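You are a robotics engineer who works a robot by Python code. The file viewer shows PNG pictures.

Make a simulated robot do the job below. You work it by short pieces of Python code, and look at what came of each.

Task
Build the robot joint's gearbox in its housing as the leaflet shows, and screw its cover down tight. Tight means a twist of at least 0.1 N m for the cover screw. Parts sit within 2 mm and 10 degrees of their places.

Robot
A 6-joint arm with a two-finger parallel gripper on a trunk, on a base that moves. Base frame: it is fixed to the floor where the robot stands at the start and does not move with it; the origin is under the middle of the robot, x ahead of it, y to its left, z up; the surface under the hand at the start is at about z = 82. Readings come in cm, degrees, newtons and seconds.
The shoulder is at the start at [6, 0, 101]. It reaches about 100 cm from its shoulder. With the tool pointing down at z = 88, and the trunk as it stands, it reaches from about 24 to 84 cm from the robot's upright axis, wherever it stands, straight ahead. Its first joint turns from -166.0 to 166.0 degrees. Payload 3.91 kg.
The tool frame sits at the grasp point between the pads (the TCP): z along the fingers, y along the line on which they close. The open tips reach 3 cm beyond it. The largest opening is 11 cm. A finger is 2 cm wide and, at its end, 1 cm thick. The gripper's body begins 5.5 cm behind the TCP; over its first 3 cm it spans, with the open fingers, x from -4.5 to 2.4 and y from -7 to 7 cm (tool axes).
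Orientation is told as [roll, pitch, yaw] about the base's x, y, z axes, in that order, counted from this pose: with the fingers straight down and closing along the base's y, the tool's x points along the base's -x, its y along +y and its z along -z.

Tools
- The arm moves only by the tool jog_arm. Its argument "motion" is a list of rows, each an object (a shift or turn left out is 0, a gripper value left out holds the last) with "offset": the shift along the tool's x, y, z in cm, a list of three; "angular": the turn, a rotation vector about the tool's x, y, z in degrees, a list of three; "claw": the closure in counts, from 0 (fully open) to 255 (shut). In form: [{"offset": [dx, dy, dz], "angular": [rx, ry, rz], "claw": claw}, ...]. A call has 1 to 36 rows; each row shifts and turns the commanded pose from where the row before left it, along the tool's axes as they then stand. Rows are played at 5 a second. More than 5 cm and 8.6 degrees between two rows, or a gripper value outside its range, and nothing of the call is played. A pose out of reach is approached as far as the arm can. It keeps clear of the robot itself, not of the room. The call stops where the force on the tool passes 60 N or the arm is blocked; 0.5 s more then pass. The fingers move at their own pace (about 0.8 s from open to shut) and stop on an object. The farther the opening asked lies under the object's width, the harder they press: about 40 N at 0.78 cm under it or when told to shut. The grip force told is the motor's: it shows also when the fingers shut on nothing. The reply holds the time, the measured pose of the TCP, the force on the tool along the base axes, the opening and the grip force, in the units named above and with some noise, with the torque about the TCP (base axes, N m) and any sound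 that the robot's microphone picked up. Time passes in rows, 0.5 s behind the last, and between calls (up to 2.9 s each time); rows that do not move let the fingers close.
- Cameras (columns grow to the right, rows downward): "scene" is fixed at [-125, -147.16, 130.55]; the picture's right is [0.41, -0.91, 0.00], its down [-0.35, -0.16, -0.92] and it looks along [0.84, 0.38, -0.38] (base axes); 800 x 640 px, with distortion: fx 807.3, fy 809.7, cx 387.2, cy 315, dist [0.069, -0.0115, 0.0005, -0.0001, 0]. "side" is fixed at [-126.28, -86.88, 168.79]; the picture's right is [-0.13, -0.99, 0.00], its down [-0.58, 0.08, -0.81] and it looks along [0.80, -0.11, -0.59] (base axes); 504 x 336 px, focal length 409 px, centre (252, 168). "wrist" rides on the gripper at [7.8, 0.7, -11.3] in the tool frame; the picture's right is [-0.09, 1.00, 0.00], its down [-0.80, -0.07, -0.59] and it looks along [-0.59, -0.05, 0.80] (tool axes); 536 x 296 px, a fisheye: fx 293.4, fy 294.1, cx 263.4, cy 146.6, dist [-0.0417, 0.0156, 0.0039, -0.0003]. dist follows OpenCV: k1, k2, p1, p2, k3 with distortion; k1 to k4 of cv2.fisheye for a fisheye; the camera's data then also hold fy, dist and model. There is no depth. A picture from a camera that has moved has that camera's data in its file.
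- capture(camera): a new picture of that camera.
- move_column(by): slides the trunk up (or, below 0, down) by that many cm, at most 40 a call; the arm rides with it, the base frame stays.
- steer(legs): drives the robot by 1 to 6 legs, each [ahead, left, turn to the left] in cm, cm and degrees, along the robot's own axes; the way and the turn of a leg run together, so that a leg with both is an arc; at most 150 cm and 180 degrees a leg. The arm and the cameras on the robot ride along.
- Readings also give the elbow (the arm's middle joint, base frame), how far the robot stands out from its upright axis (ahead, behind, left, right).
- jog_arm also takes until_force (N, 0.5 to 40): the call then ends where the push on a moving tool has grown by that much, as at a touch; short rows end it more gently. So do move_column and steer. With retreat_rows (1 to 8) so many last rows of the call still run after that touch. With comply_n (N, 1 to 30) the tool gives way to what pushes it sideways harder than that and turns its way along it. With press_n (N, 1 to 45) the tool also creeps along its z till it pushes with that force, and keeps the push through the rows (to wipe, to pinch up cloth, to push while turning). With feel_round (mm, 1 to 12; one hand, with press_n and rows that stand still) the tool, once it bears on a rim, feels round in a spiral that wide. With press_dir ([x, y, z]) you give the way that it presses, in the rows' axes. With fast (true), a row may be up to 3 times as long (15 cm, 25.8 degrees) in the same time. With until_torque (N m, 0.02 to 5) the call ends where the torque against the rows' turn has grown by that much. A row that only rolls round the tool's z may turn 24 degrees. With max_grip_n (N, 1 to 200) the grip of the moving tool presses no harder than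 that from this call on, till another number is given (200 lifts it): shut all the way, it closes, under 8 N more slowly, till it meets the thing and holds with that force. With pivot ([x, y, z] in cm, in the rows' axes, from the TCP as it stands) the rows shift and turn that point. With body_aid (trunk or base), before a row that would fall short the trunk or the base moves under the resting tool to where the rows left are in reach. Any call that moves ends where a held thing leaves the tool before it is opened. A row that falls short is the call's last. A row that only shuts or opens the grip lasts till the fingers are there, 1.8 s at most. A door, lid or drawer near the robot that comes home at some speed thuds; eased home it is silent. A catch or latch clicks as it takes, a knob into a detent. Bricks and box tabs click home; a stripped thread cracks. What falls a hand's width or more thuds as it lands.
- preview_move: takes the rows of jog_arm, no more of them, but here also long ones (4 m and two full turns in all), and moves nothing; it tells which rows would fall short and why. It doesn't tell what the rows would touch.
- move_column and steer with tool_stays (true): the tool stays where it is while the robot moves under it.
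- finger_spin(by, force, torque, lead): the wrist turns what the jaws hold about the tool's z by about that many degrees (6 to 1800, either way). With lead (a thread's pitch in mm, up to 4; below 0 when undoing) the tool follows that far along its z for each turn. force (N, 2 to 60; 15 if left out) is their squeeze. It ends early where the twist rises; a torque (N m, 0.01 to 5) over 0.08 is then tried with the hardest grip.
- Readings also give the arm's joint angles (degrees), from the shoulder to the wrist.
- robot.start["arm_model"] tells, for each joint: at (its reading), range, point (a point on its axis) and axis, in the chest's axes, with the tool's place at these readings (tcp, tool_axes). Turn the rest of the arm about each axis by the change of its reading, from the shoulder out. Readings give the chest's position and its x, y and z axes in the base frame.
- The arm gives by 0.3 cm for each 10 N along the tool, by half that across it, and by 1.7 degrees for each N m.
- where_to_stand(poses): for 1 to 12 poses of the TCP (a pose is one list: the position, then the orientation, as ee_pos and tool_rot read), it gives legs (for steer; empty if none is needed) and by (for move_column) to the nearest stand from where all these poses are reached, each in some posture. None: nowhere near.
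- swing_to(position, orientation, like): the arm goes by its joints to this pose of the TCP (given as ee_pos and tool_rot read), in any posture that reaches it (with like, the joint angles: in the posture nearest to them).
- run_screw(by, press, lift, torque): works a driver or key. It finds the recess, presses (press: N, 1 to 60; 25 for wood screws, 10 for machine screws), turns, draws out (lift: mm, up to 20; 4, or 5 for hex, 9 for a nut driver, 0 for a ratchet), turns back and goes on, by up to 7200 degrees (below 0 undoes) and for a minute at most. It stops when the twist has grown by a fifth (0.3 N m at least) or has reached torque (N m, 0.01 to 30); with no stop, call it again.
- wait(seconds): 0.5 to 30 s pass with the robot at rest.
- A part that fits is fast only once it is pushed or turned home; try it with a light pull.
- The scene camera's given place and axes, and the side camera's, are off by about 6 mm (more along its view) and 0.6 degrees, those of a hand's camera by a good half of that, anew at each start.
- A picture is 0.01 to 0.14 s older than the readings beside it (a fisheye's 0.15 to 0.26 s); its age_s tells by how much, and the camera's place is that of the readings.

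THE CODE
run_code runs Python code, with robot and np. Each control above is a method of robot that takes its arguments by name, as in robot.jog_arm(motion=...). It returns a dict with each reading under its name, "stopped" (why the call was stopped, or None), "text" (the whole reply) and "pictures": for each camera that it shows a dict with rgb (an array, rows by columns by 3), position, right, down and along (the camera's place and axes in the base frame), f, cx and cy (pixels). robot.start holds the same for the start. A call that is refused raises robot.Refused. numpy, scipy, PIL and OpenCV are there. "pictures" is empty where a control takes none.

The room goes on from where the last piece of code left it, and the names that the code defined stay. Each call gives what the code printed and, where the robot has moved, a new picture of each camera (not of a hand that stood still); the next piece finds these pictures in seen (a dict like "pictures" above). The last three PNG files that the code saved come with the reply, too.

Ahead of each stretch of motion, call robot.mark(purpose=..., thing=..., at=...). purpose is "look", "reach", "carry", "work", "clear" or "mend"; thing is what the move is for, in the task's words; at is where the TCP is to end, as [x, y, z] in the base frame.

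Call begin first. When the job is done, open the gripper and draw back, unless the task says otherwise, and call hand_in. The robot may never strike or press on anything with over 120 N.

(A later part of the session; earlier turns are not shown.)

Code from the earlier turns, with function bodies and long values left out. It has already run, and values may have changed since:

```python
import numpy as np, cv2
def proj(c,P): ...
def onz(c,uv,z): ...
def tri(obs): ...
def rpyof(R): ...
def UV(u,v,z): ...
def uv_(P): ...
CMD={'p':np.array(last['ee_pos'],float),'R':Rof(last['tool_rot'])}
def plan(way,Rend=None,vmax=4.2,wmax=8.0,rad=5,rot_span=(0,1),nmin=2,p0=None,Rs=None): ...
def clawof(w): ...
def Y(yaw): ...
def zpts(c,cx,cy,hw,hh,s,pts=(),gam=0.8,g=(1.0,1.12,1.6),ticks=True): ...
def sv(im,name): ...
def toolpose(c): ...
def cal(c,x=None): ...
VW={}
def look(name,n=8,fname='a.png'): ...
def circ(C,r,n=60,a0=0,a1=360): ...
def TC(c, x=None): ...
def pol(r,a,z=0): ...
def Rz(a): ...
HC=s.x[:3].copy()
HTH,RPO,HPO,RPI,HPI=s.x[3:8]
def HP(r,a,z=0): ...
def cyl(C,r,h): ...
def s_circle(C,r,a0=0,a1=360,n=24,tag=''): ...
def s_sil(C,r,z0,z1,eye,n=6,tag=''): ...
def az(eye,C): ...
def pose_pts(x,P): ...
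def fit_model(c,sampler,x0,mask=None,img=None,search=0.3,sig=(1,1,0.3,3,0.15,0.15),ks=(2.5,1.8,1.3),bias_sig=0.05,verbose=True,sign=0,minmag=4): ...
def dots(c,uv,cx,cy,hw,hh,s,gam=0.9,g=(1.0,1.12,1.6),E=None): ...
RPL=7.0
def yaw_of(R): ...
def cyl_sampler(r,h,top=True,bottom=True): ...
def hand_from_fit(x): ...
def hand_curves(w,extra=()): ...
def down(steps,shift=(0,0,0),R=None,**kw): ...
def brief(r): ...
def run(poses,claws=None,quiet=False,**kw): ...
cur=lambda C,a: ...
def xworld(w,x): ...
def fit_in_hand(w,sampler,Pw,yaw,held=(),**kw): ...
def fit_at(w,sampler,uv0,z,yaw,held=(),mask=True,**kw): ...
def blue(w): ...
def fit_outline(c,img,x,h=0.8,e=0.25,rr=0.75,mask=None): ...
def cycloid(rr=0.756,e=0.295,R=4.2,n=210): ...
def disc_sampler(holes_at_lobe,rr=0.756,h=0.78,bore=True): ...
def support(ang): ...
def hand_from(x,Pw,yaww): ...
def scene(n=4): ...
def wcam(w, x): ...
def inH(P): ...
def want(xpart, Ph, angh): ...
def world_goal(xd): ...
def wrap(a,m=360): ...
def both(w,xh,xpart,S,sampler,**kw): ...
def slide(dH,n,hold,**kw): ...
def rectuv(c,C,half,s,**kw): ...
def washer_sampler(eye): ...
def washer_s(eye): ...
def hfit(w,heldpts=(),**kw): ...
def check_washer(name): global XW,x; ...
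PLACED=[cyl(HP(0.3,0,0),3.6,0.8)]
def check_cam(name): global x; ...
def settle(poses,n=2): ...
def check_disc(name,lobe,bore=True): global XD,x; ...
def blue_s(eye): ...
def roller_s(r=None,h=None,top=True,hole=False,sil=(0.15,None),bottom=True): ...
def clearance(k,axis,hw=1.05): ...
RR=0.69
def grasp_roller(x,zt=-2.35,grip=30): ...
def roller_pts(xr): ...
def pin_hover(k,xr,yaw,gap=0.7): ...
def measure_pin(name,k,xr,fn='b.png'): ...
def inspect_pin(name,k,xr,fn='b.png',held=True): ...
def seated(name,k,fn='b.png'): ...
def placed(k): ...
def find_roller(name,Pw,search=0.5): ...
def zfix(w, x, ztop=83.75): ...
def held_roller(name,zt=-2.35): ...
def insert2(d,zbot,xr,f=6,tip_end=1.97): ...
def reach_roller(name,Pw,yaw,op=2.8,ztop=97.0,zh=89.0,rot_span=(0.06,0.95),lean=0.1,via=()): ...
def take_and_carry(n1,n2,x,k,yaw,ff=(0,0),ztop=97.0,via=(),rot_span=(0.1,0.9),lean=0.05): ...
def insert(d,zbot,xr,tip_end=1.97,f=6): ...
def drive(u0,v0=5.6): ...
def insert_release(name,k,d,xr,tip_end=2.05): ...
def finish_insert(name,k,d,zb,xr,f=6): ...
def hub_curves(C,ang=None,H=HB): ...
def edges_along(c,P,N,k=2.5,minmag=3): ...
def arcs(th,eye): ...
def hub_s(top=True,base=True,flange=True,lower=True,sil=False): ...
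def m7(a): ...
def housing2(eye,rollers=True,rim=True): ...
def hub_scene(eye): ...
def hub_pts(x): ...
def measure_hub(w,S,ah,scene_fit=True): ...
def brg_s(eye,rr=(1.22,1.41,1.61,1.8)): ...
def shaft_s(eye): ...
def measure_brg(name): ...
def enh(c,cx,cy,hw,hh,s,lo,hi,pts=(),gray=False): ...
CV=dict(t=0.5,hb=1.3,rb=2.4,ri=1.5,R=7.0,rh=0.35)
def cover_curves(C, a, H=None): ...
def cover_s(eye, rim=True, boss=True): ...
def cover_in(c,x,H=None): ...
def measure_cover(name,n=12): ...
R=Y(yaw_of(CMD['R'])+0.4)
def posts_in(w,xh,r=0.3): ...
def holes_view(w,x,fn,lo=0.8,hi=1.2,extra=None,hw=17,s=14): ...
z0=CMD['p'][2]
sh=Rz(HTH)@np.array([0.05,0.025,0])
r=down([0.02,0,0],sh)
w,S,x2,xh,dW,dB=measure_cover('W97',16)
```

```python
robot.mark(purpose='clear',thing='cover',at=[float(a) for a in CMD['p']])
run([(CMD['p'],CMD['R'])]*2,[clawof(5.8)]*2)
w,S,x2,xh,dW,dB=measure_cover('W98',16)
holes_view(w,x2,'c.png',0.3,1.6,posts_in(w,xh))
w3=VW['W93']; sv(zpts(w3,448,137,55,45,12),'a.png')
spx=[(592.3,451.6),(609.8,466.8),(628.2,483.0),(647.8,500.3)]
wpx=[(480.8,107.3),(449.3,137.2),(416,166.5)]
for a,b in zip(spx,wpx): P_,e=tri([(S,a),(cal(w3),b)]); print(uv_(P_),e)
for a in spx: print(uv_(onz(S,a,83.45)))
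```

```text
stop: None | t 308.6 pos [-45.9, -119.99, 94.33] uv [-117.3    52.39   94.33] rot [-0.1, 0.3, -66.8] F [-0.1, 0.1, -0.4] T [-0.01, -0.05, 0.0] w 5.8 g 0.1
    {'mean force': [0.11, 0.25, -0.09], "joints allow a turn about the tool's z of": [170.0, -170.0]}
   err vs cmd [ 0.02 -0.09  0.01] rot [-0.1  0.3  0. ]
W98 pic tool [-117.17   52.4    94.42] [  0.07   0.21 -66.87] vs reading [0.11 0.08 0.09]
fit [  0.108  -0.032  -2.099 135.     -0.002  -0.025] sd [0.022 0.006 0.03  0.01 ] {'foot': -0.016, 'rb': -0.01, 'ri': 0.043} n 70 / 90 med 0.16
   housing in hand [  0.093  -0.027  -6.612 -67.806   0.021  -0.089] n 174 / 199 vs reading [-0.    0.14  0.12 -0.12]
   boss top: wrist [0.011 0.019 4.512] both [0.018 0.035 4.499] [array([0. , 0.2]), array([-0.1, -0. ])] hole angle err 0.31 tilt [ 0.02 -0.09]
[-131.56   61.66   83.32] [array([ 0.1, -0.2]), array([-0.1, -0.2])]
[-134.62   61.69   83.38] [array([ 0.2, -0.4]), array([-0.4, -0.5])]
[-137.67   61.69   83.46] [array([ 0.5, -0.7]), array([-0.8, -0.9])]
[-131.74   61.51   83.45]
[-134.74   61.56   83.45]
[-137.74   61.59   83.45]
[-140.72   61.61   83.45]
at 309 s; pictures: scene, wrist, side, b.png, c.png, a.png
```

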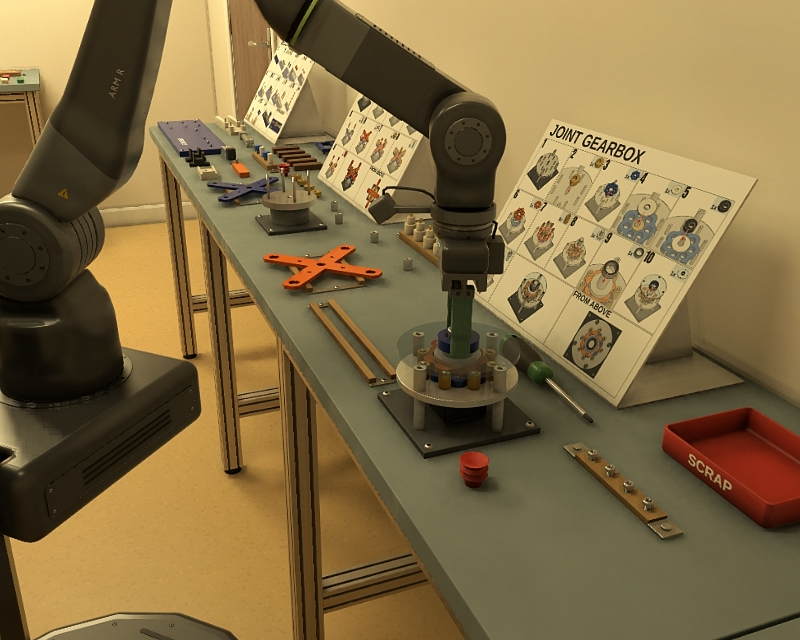

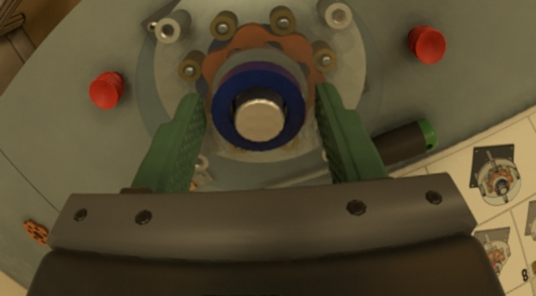

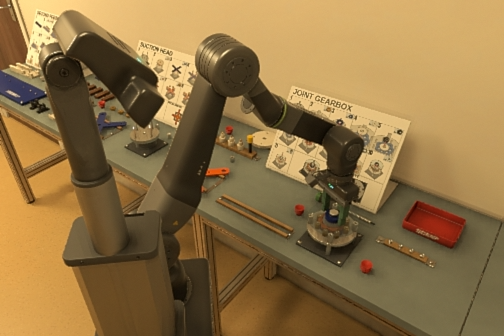

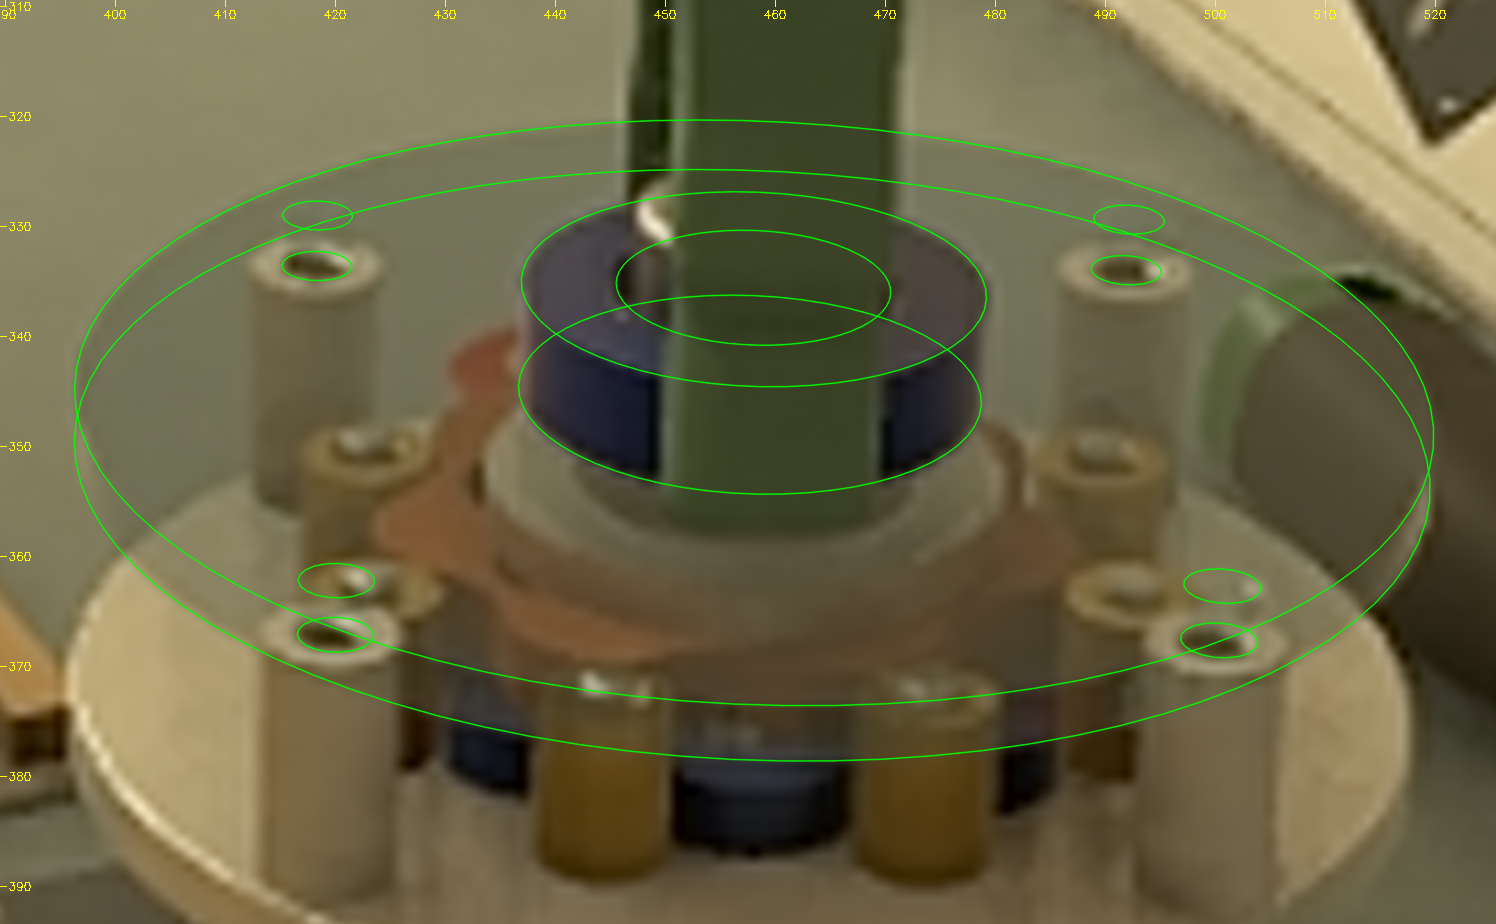

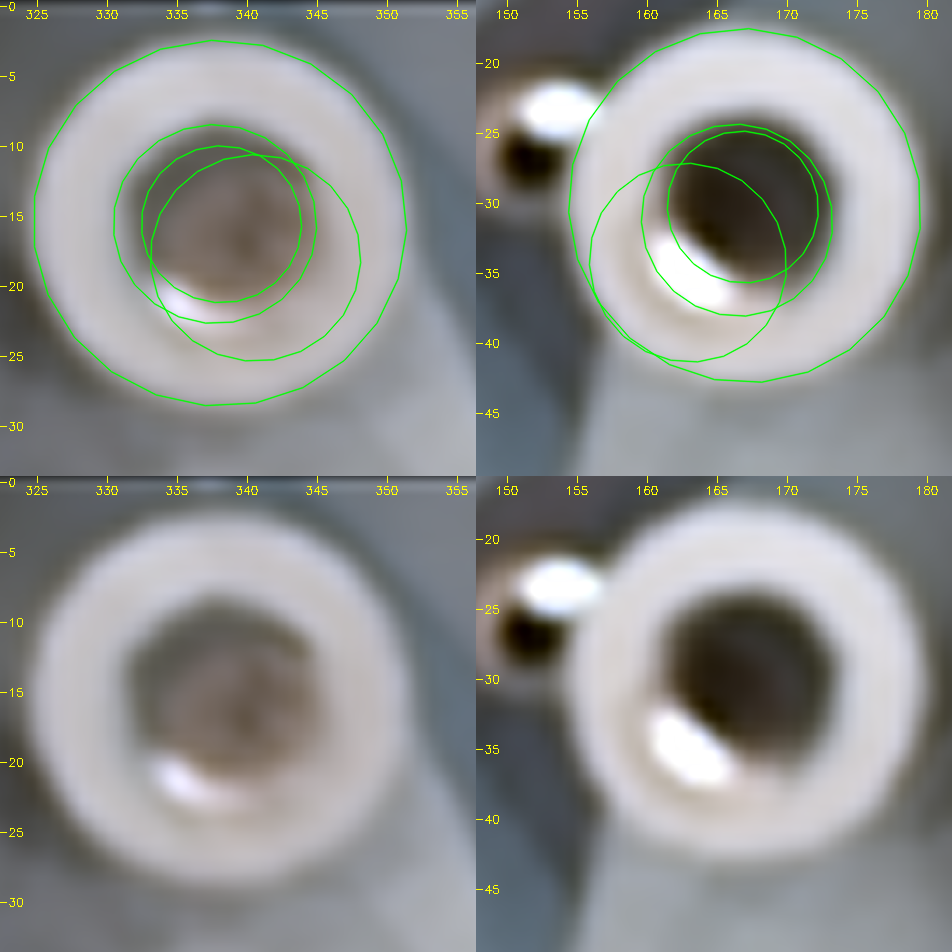

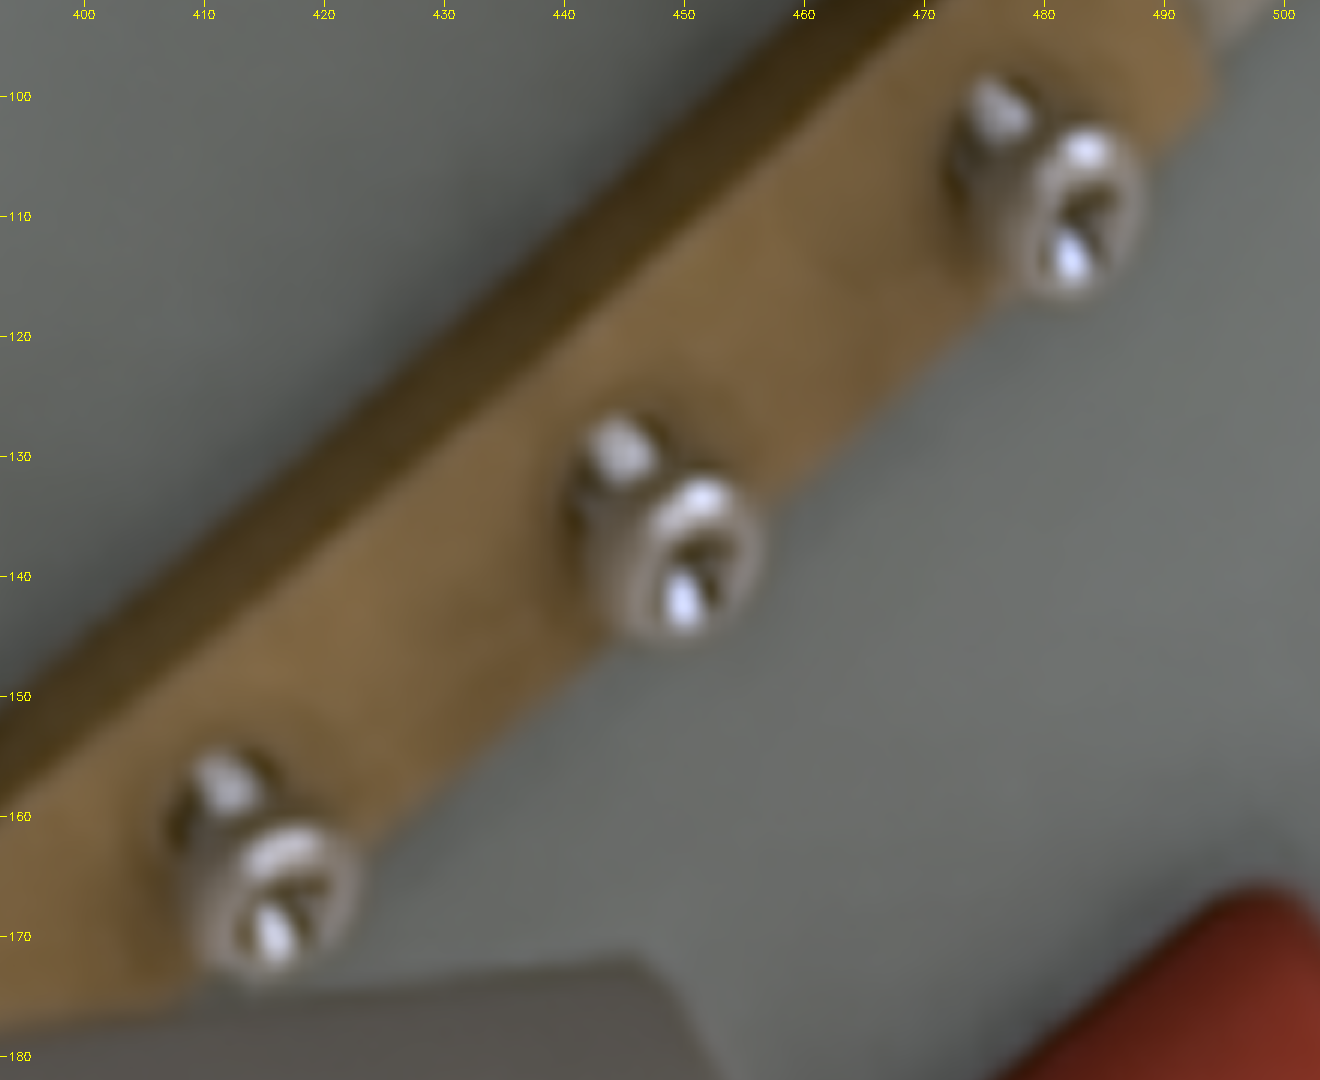

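```python
SCR=[UV(-131.76-3.0*i,61.53+0.03*i,83.48) for i in range(4)]
SW=dict(r=0.5,hh=0.36,L=1.18,rs=0.3)
def reach_screw(name,Pw,yaw=15,ztop=98.0,op=2.2,zh=88.4):
    p0=CMD['p']; y0=yaw_of(CMD['R'])
    robot.mark(purpose='reach',thing='cover screw',at=[float(Pw[0]),float(Pw[1]),86.25])
    P=settle(plan([np.r_[p0[:2],ztop],np.r_[Pw[:2]*0.9+p0[:2]*0.1,ztop-0.5],np.r_[Pw[:2],zh]],Y(yaw),rad=2.5,rot_span=(0.08,0.97),wmax=8.4))
    run(P,[None if i<4 and q[0][2]<96.8 else clawof(op) for i,q in enumerate(P)])
    w=look(name,10,None); return w
w=reach_screw('W99',SCR[0]); S=scene(12)
c=proj(cal(w),SCR[0]); sv(zpts(w,c[0],c[1],45,32,14,[proj(cal(w),circ(SCR[0]-[0,0,z],0.5)) for z in (0.12,0.36)]),'a.png')
c=proj(S,SCR[0]); sv(zpts(S,c[0]+6,c[1]-6,36,30,16,[proj(S,circ(SCR[0]-[0,0,z],0.5)) for z in (0.12,0.36)],g=(1,1,1)),'b.png')
```

```text
stop: None | t 311.9 pos [-49.51, -136.6, 88.28] uv [-131.6    61.58   88.28] rot [0.0, -0.1, 15.3] F [-0.5, 0.5, 0.2] T [-0.02, 0.04, -0.01] w 2.16 g 0.1
    {'mean force': [0.19, 0.24, -0.39], "joints allow a turn about the tool's z of": [260.0, -80.0]}
   err vs cmd [ 0.15  0.08 -0.12] rot [ 0.  -0.1  0.3]
W99 pic tool [-131.75   61.75   88.39] [-0.13 -0.17 15.27] vs reading [ 0.01 -0.23  0.11]
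at 312 s; pictures: scene, wrist, side, a.png, b.png
```

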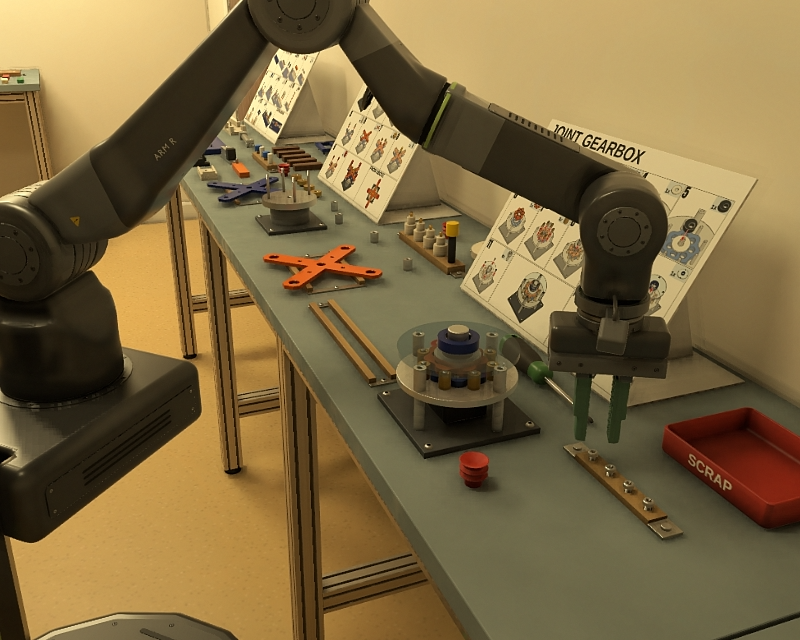

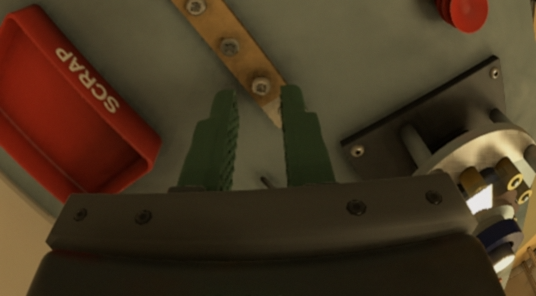

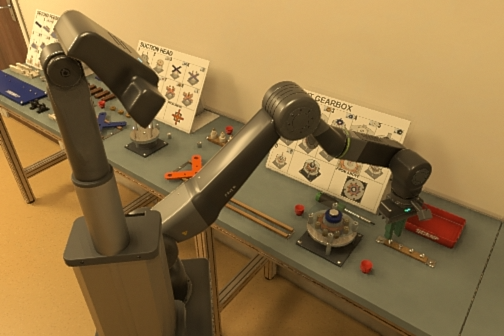

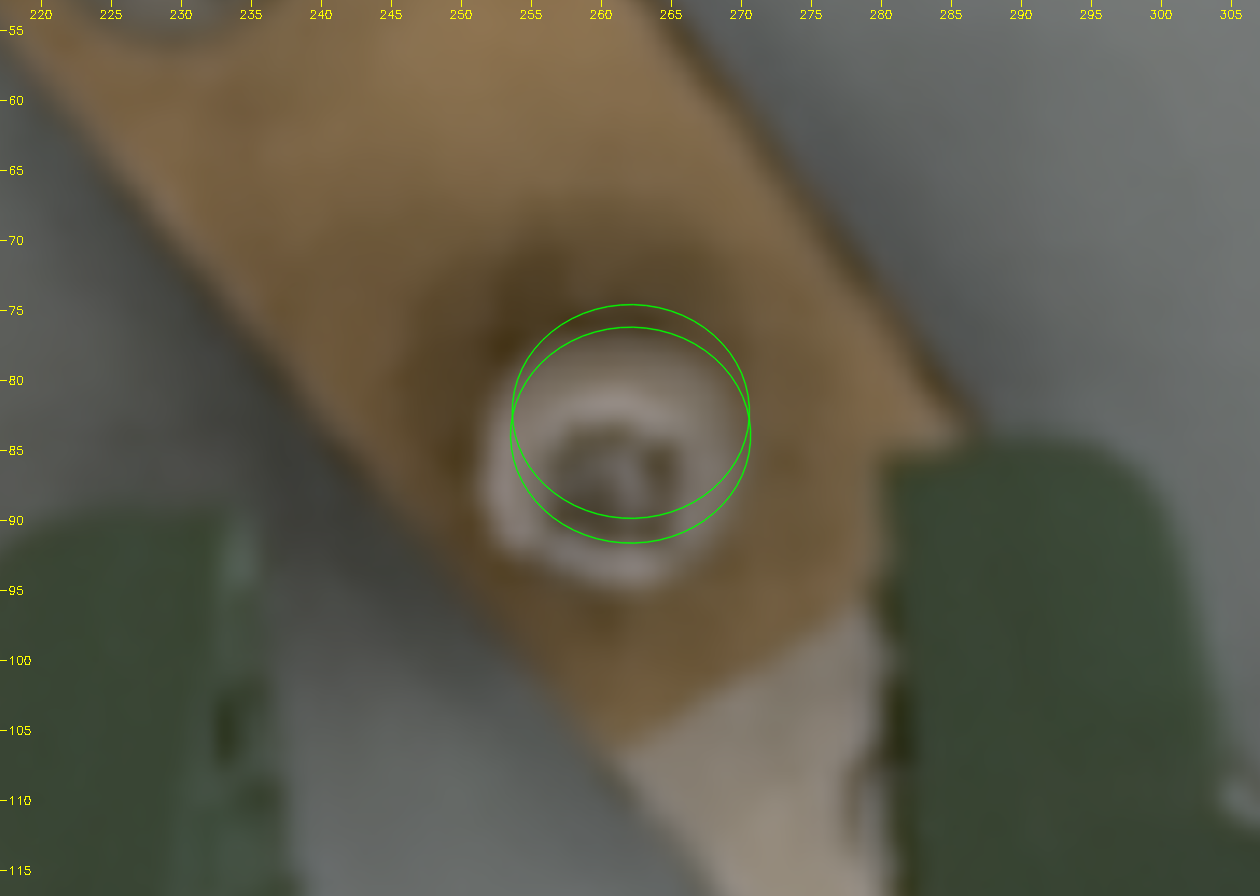

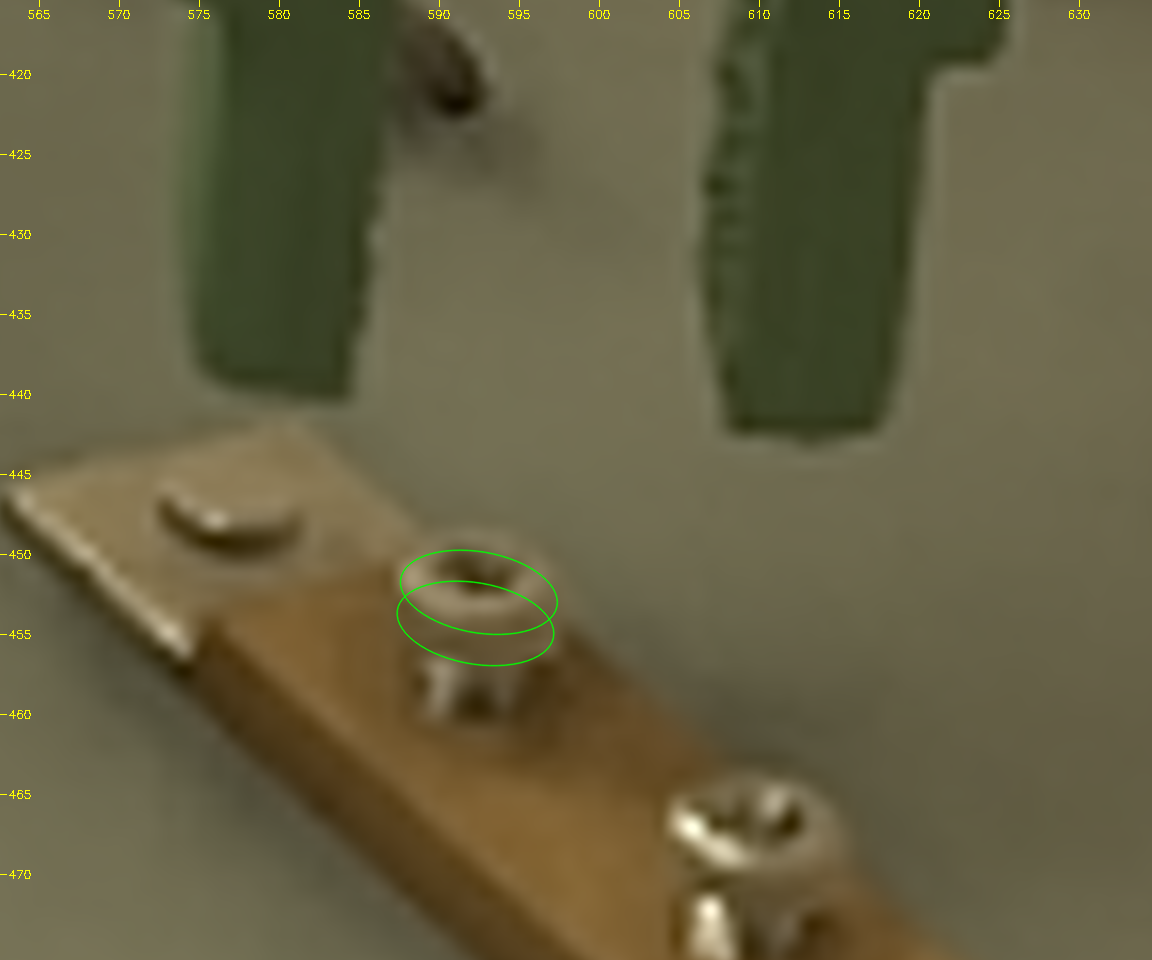

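```python
SW.update(r=0.525,hh=0.43); ZS=83.57
def finger_s(hw):
    def f(eye):
        sx=np.sign(eye[0]); S_=[]
        for sg in (1,-1):
            for y in np.linspace(hw+0.25,hw+0.75,6): S_.append((np.array([0.95*sx,sg*y,-3.04]),np.array([0,0,-1.]),np.array([0,1.,0]),'tip'))
            ys=sg*(hw+1.0); xs=0.95*sx if sg*eye[1]<hw+1 else -0.95*sx
            for z in np.linspace(-2.5,-0.8,8): S_.append((np.array([xs,ys,z]),np.array([0,sg,0.]),np.array([0,0,1.]),'back'))
        return S_
    return f
def scene_hand(S,w,p0=None,verbose=False):
    tp,tR=toolpose(w); p0=(tp+w['ee'])/2 if p0 is None else p0; yaw=rpyof(tR)[2]
    xs,uv,E=fit_model(S,finger_s(w['width']/2+0.08),np.r_[p0,yaw],search=0.25,sig=(1,1,0.03,0.05,.05,.05),ks=(1.8,1.3,1.0),bias_sig=0.003,verbose=verbose)
    return xs,uv,E
def rel_from_two(w,pw,S,ps,xs):
    # point seen at pw (wrist) and ps (scene), in the hand frame; the scene's hand fit xs fixes the hand across the scene's view
    Hs=dict(S); Q=Rz(xs[3]); Hs['position']=(np.array(S['position'])-xs[:3])@Q
    for k in ('right','down','along'): Hs[k]=np.array(S[k])@Q
    return tri([(TC(w),pw),(Hs,ps)]),Hs
xs,uv,E=scene_hand(S,w,verbose=True)
(xsr,e),Hs=rel_from_two(w,(260.8,86.9),S,(592.5,451.9),xs); print('shoulder centre in hand',xsr,e, 'by readings z',83.47-np.mean([88.28,88.39,88.4]))
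sv(dots(S,uv,597,440,36,26,16,g=(1,1,1),E=E),'b.png')
```

```text
fit [ -49.611 -136.814   88.338   15.27    -0.003   -0.001] sd [0.059 0.016 0.03  0.05 ] {'back': 0.0, 'tip': -0.0} n 21 / 28 med 0.14
shoulder centre in hand [ 0.006  0.128 -4.929] [array([0.3, 0. ]), array([ 0.2, -0. ])] by readings z -4.8866666666666845
at 312 s; pictures: b.png
```

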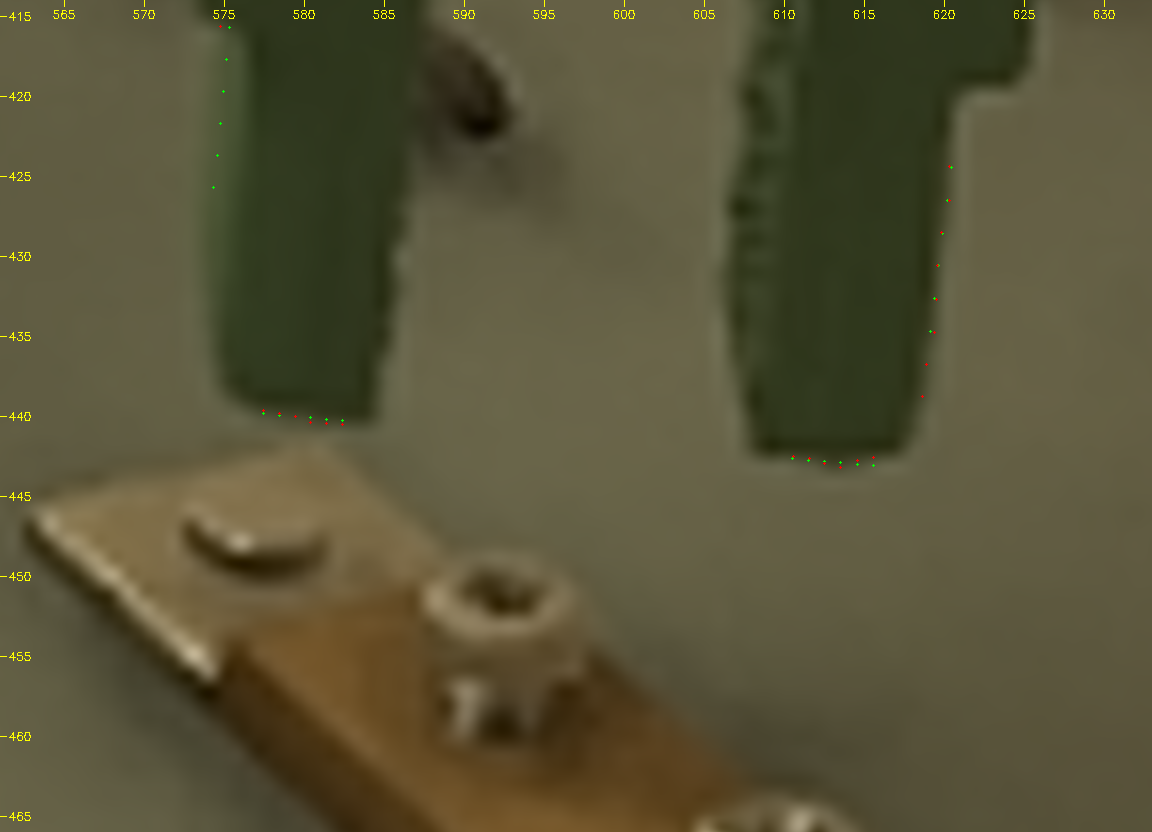

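```python
grasp_roller(np.array([0.0,0.125,-4.92]),zt=-2.73,grip=20)
def screw_curves(x):   # x: centre of the head's shoulder
    x=np.array(x[:3]); return [circ(x,SW['r'],24),circ(x-[0,0,0.33],SW['r'],24),circ(x-[0,0,0.33+SW['L']],0.3,16)]
def view_screw(name,xsr):
    w=look(name,10,None); S=scene(12); xs,uv,E=scene_hand(S,w)
    Hs=dict(S); Q=Rz(xs[3]); Hs['position']=(np.array(S['position'])-xs[:3])@Q
    for k in ('right','down','along'): Hs[k]=np.array(S[k])@Q
    c=proj(TC(w),[0,0,-3]); a=zpts(w,c[0],c[1],24,24,15,[proj(TC(w),q) for q in screw_curves(xsr)],gam=0.65)
    c=proj(Hs,[0,0,-3.2]); b=zpts(S,c[0],c[1],18,18,20,[proj(Hs,q) for q in screw_curves(xsr)],g=(1,1,1),gam=0.65); b2=zpts(S,c[0],c[1],12,18,20,[],g=(1,1,1),gam=0.65)
    sv(np.hstack([a,b,b2]),'a.png'); return w,S,Hs
w,S,Hs=view_screw('W100',[0,0,-2.73])
```

```text
stop: None | t 314.0 pos [-49.56, -136.71, 86.28] uv [-131.71   61.62   86.28] rot [0.1, -0.2, 15.3] F [-0.6, -1.4, 1.8] T [-0.02, -0.04, 0.0] w 0.97 g 20.9
    {'mean force': [0.24, -0.87, 1.68], "joints allow a turn about the tool's z of": [260.0, -80.0]}
   err vs cmd [ 0.13 -0.15  0.07] rot [ 0.1 -0.2  0.3]
W100 pic tool [-131.65   61.55   86.26] [ 0.12 -0.18 15.24] vs reading [-0.    0.1  -0.02]
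at 314 s; pictures: scene, wrist, side, a.png
```

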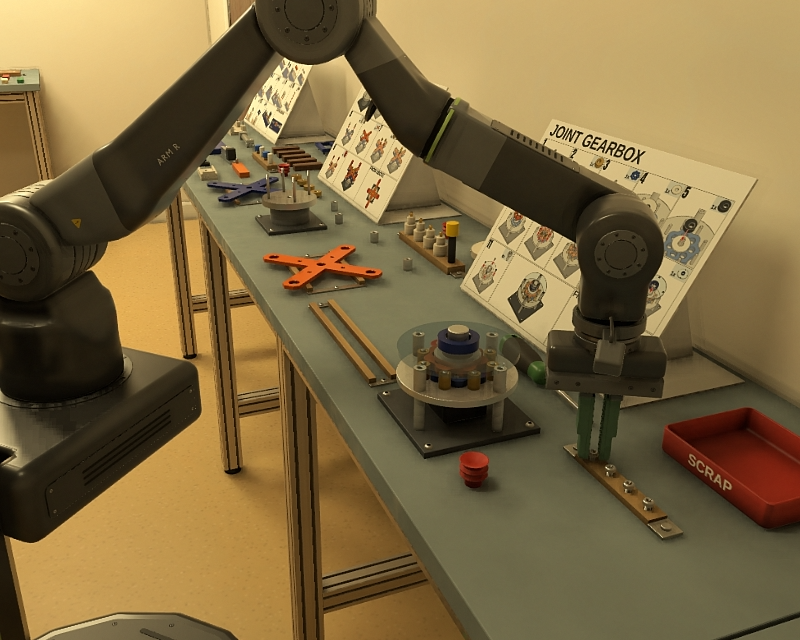

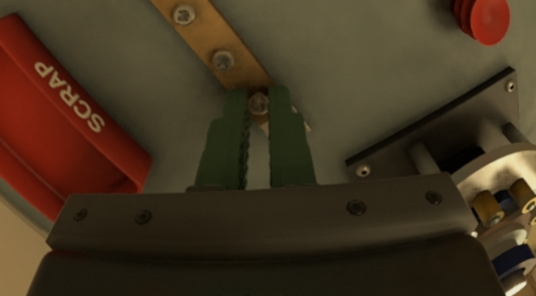

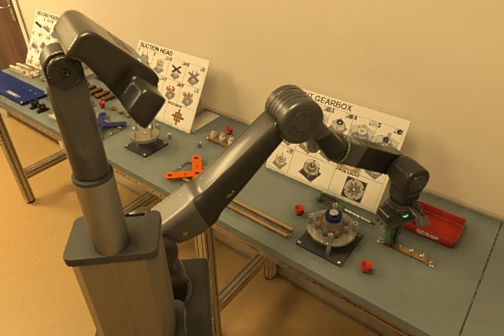

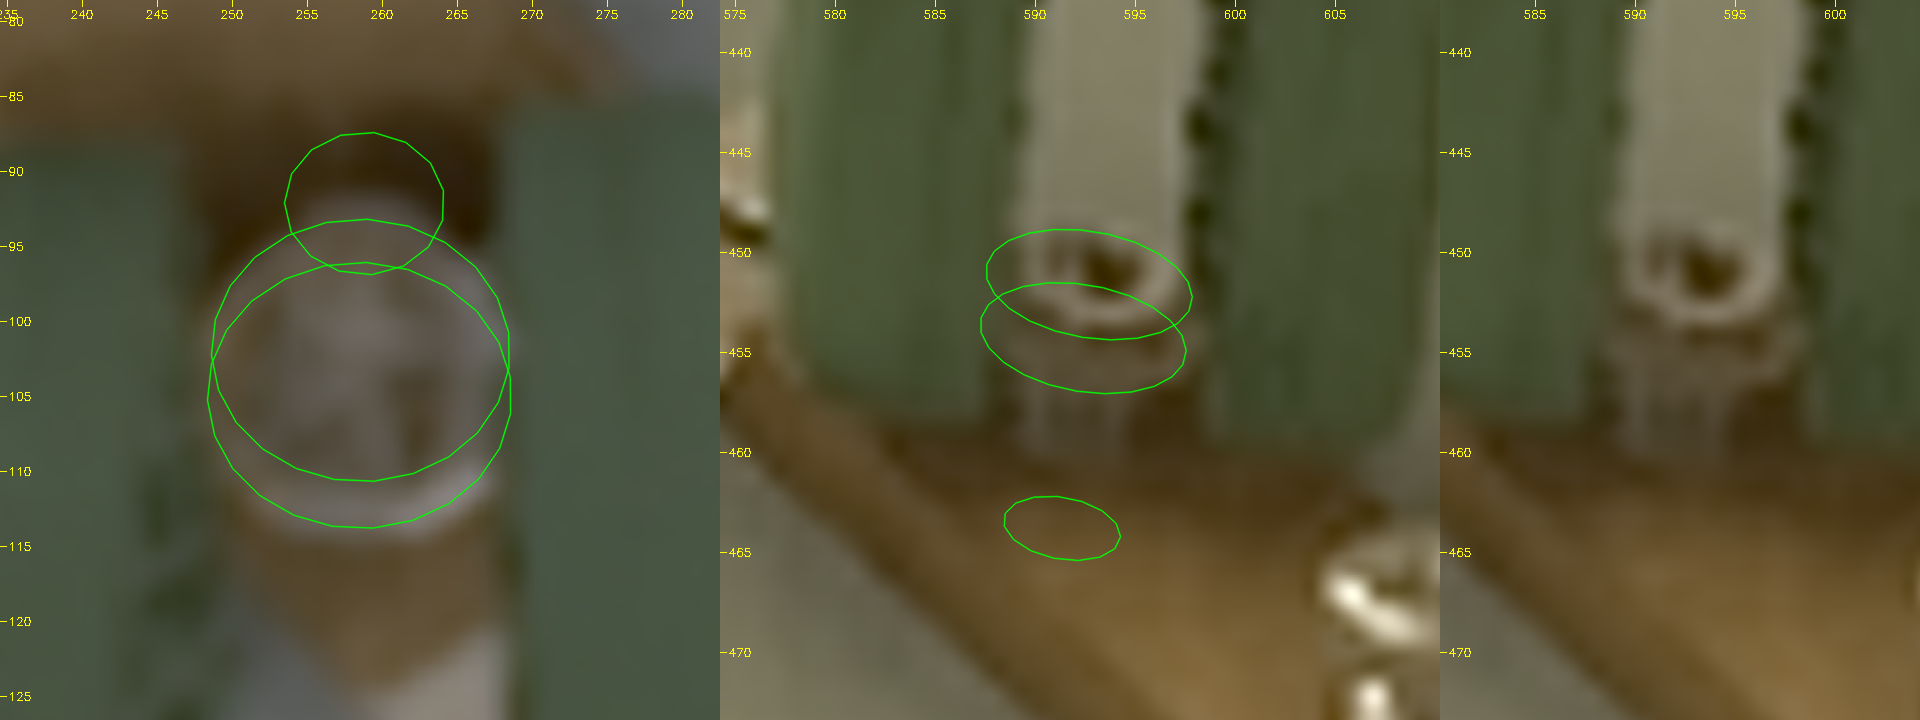

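```python
xsr=np.array([0.03,0,-2.72])
def carry_screw(j,xsr,yaw=19,ff=(0,0),gap=0.5):
    p=HP(6.2,22.5+90*j,3.3+gap+SW['L']+0.33)-Rz(yaw)@xsr+Rz(HTH)@np.r_[ff,0]; p0=CMD['p']
    robot.mark(purpose='carry',thing='cover screw',at=[float(p[0]),float(p[1]),float(p[2]-gap-0.6)])
    zt=98.2 if j==0 else 99.8
    P=settle(plan([np.r_[p0[:2],zt],np.r_[p[:2],zt],p],Y(yaw),rad=3,vmax=3.6,rot_span=(0.25,0.9)))
    return run(P)
PLACED[:]=[cyl(HC+[0,0,3.3],2.42,1.2),cyl(HC+[0,0,2.4],1.22,3.0)]
SCREWED=[]
def housing3(eye):
    S_=[]
    for k in range(4):
        C=pol(6.2,22.5+90*k); S_+=s_sil(C,0.7,0.2,2.3,eye,5,'post')
        if k not in SCREWED: S_+=s_circle(C+[0,0,2.7],0.7,n=20,tag='post')
    for k in range(8): S_+=s_circle(pol(4.2,45*k,1.8),RR,n=16,tag='roller')
    S_+=[s for s in s_circle(np.zeros(3),RPL,n=120,tag='rim') if abs((np.degrees(np.arctan2(s[0][1],s[0][0]))-22.5+45)%90-45)>11]
    a=az(eye,(0,0)); S_b=s_circle([0,0,4.5],CV['rb'],a+100,a+260,20,'boss')
    return S_
def measure_screw(name,j,xsr,held=True):
    w=look(name,10,None); S=scene(12)
    xh,uvh=hfit(w,[cyl(xsr-[0,0,1.55],0.56,1.65)] if held else [],sampler=housing3); p,Hw=hand_from_fit(xh); cw=wcam(w,xh)
    C=pol(6.2,22.5+90*j); T=p+Hw@(xsr-[0,0,0.33+SW['L']])
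    xs,uv,E=scene_hand(S,w,p); q=[0,0,-3.04]; Pb,e=tri([(cw,proj(cw,p+Hw@q)),(S,proj(S,xs[:3]+q))])
    print('   screw tip minus post',inH(T)-C,'| tips: wrist',inH(p+Hw@q)-C,'both',inH(Pb)-C,e,'tilt',xh[4:].round(2))
    L=[q@Hw.T+p for q in screw_curves(xsr)]+[circ(HP(6.2,22.5+90*j,3.3),0.38),circ(HP(6.2,22.5+90*j,2.7),0.7)]
    c=proj(TC(w),[0,0,-4]); sv(np.hstack([dots(w,uvh,262,95,140,95,3.8),zpts(w,c[0],c[1],24,24,15,[proj(cw,q) for q in L],gam=0.65)[:720].repeat(1,0)[:720] if False else cv2.resize(zpts(w,c[0],c[1],24,24,15,[proj(cw,q) for q in L],gam=0.65),(722,722))]),'a.png')
    c=proj(S,HP(6.2,22.5+90*j,4.2)); sv(np.hstack([zpts(S,c[0],c[1],16,20,20,[proj(S,q) for q in L],g=(1,1,1),gam=0.75),zpts(S,c[0],c[1],16,20,20,[],g=(1,1,1),gam=0.75)]),'b.png')
    return w,S,xh,inH(T)-C
j=0
carry_screw(j,xsr,ff=(-0.05,0))
w,S,xh,d=measure_screw('W101',j,xsr)
```

```text
stop: None | t 316.5 pos [-48.14, -125.79, 95.59] uv [-122.99   54.91   95.59] rot [0.1, -0.2, 19.1] F [-0.1, 0.5, 0.9] T [-0.01, 0.0, -0.01] w 0.97 g 20.9
    {'mean force': [-0.45, -0.3, -0.46], "joints allow a turn about the tool's z of": [260.0, -80.0]}
   err vs cmd [ 0.1  -0.03 -0.13] rot [ 0.1 -0.2  0.1]
W101 pic tool [-123.13   54.91   95.73] [ 0.17 -0.13 19.18] vs reading [-0.1  -0.11  0.14]
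   housing in hand [   4.142    4.782   -7.929 -153.641   -0.276    0.163] n 140 / 158 vs reading [0.04 0.03 0.13 0.09]
   screw tip minus post [0.097 0.098 3.665] | tips: wrist [0.13  0.088 4.855] both [0.161 0.064 4.927] [array([ 0.1, -0. ]), array([ 0., -0.])] tilt [-0.28  0.16]
at 317 s; pictures: scene, wrist, side, a.png, b.png
```

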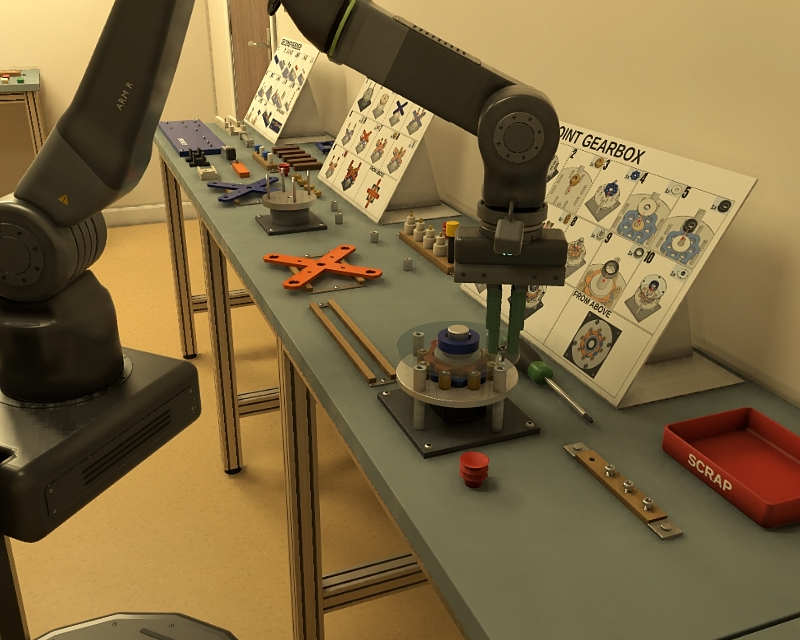

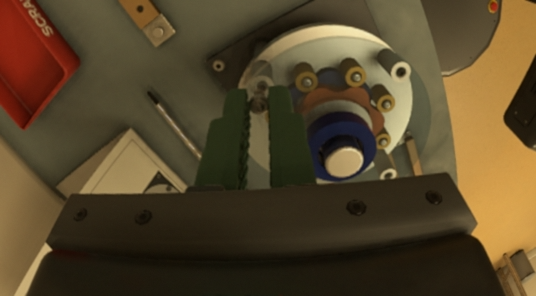

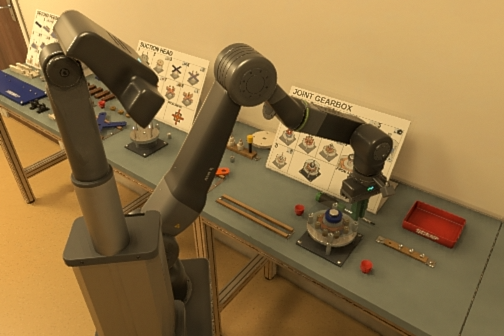

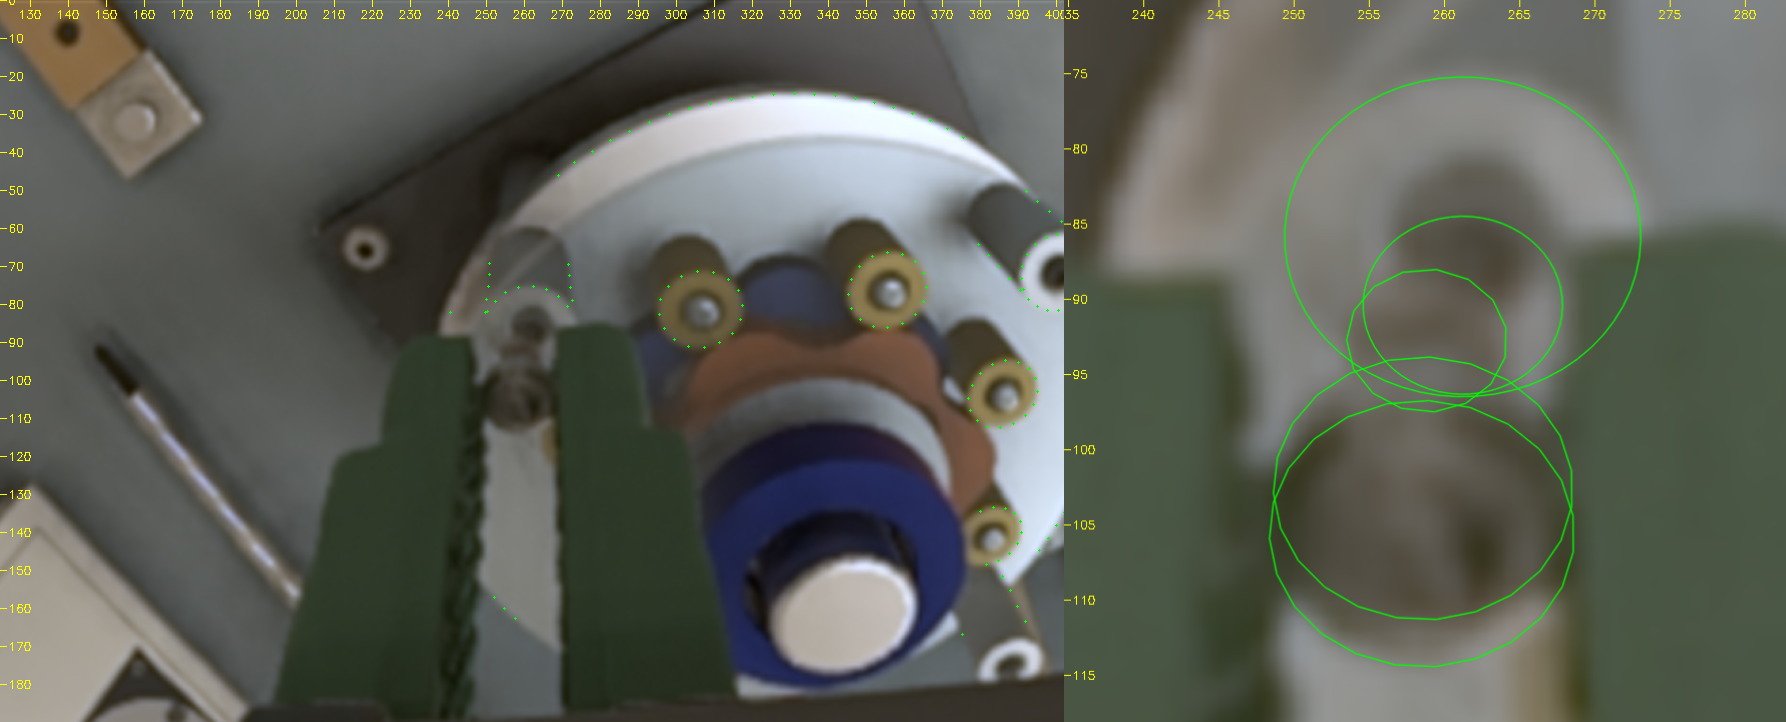

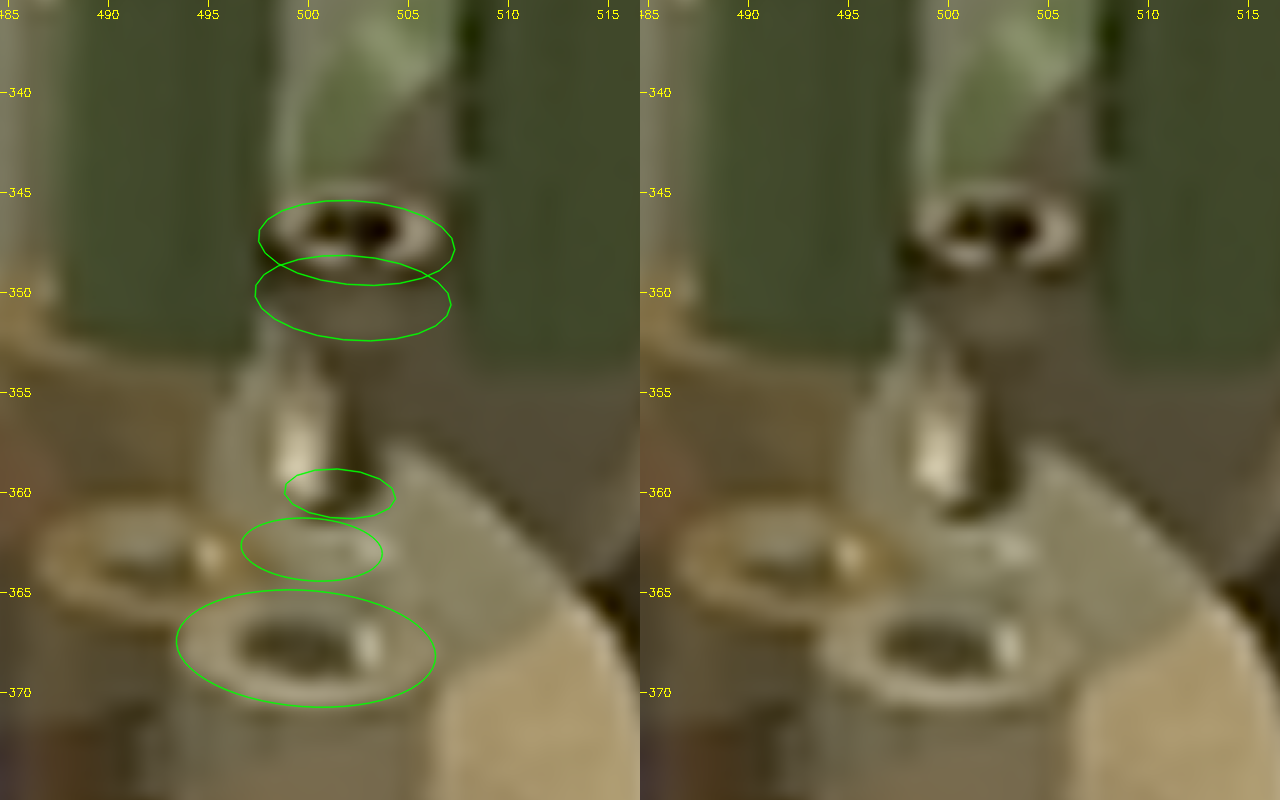

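```python
sh=-(Rz(HTH)@np.array([0.09,0.07,0])); z0=CMD['p'][2]
r=down([0.08,0.1,0.12,0.15,0.2,0.2,0.15,0.12,0.1,0.1],sh,until_force=3); print('went',z0-r['ee_pos'][2])
w,S,xh,d=measure_screw('W102',j,xsr)
```

```text
stop: stopped in row 10: the force on the tool changed by as much as was asked; the commanded pose now lies on the row's line, as far along as the tool got | t 319.0 pos [-48.11, -125.64, 94.65] uv [-122.86   54.82   94.65] rot [0.3, -0.2, 19.2] F [2.7, 0.3, -1.8] T [0.03, 0.0, 0.03] w 0.97 g 20.1
    {"joints allow a turn about the tool's z of": [260.0, -80.0], 'stopped in row 10': "the force on the tool changed by as much as was asked; the commanded pose now lies on the row's line, as far along as the tool got"}
went 1.0718716256041887
W102 pic tool [-122.85   54.78   94.62] [ 0.26 -0.3  19.17] vs reading [-0.02  0.04 -0.03]
   housing in hand [   4.09     4.652   -6.896 -153.562   -0.327    0.264] n 130 / 146 vs reading [0.2  0.16 0.07 0.16]
   screw tip minus post [-0.004 -0.007  2.621] | tips: wrist [ 0.031 -0.016  3.811] both [ 0.075 -0.038  3.902] [array([-0.1,  0. ]), array([-0.1, -0. ])] tilt [-0.33  0.26]
at 319 s; pictures: scene, wrist, side, a.png, b.png
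```

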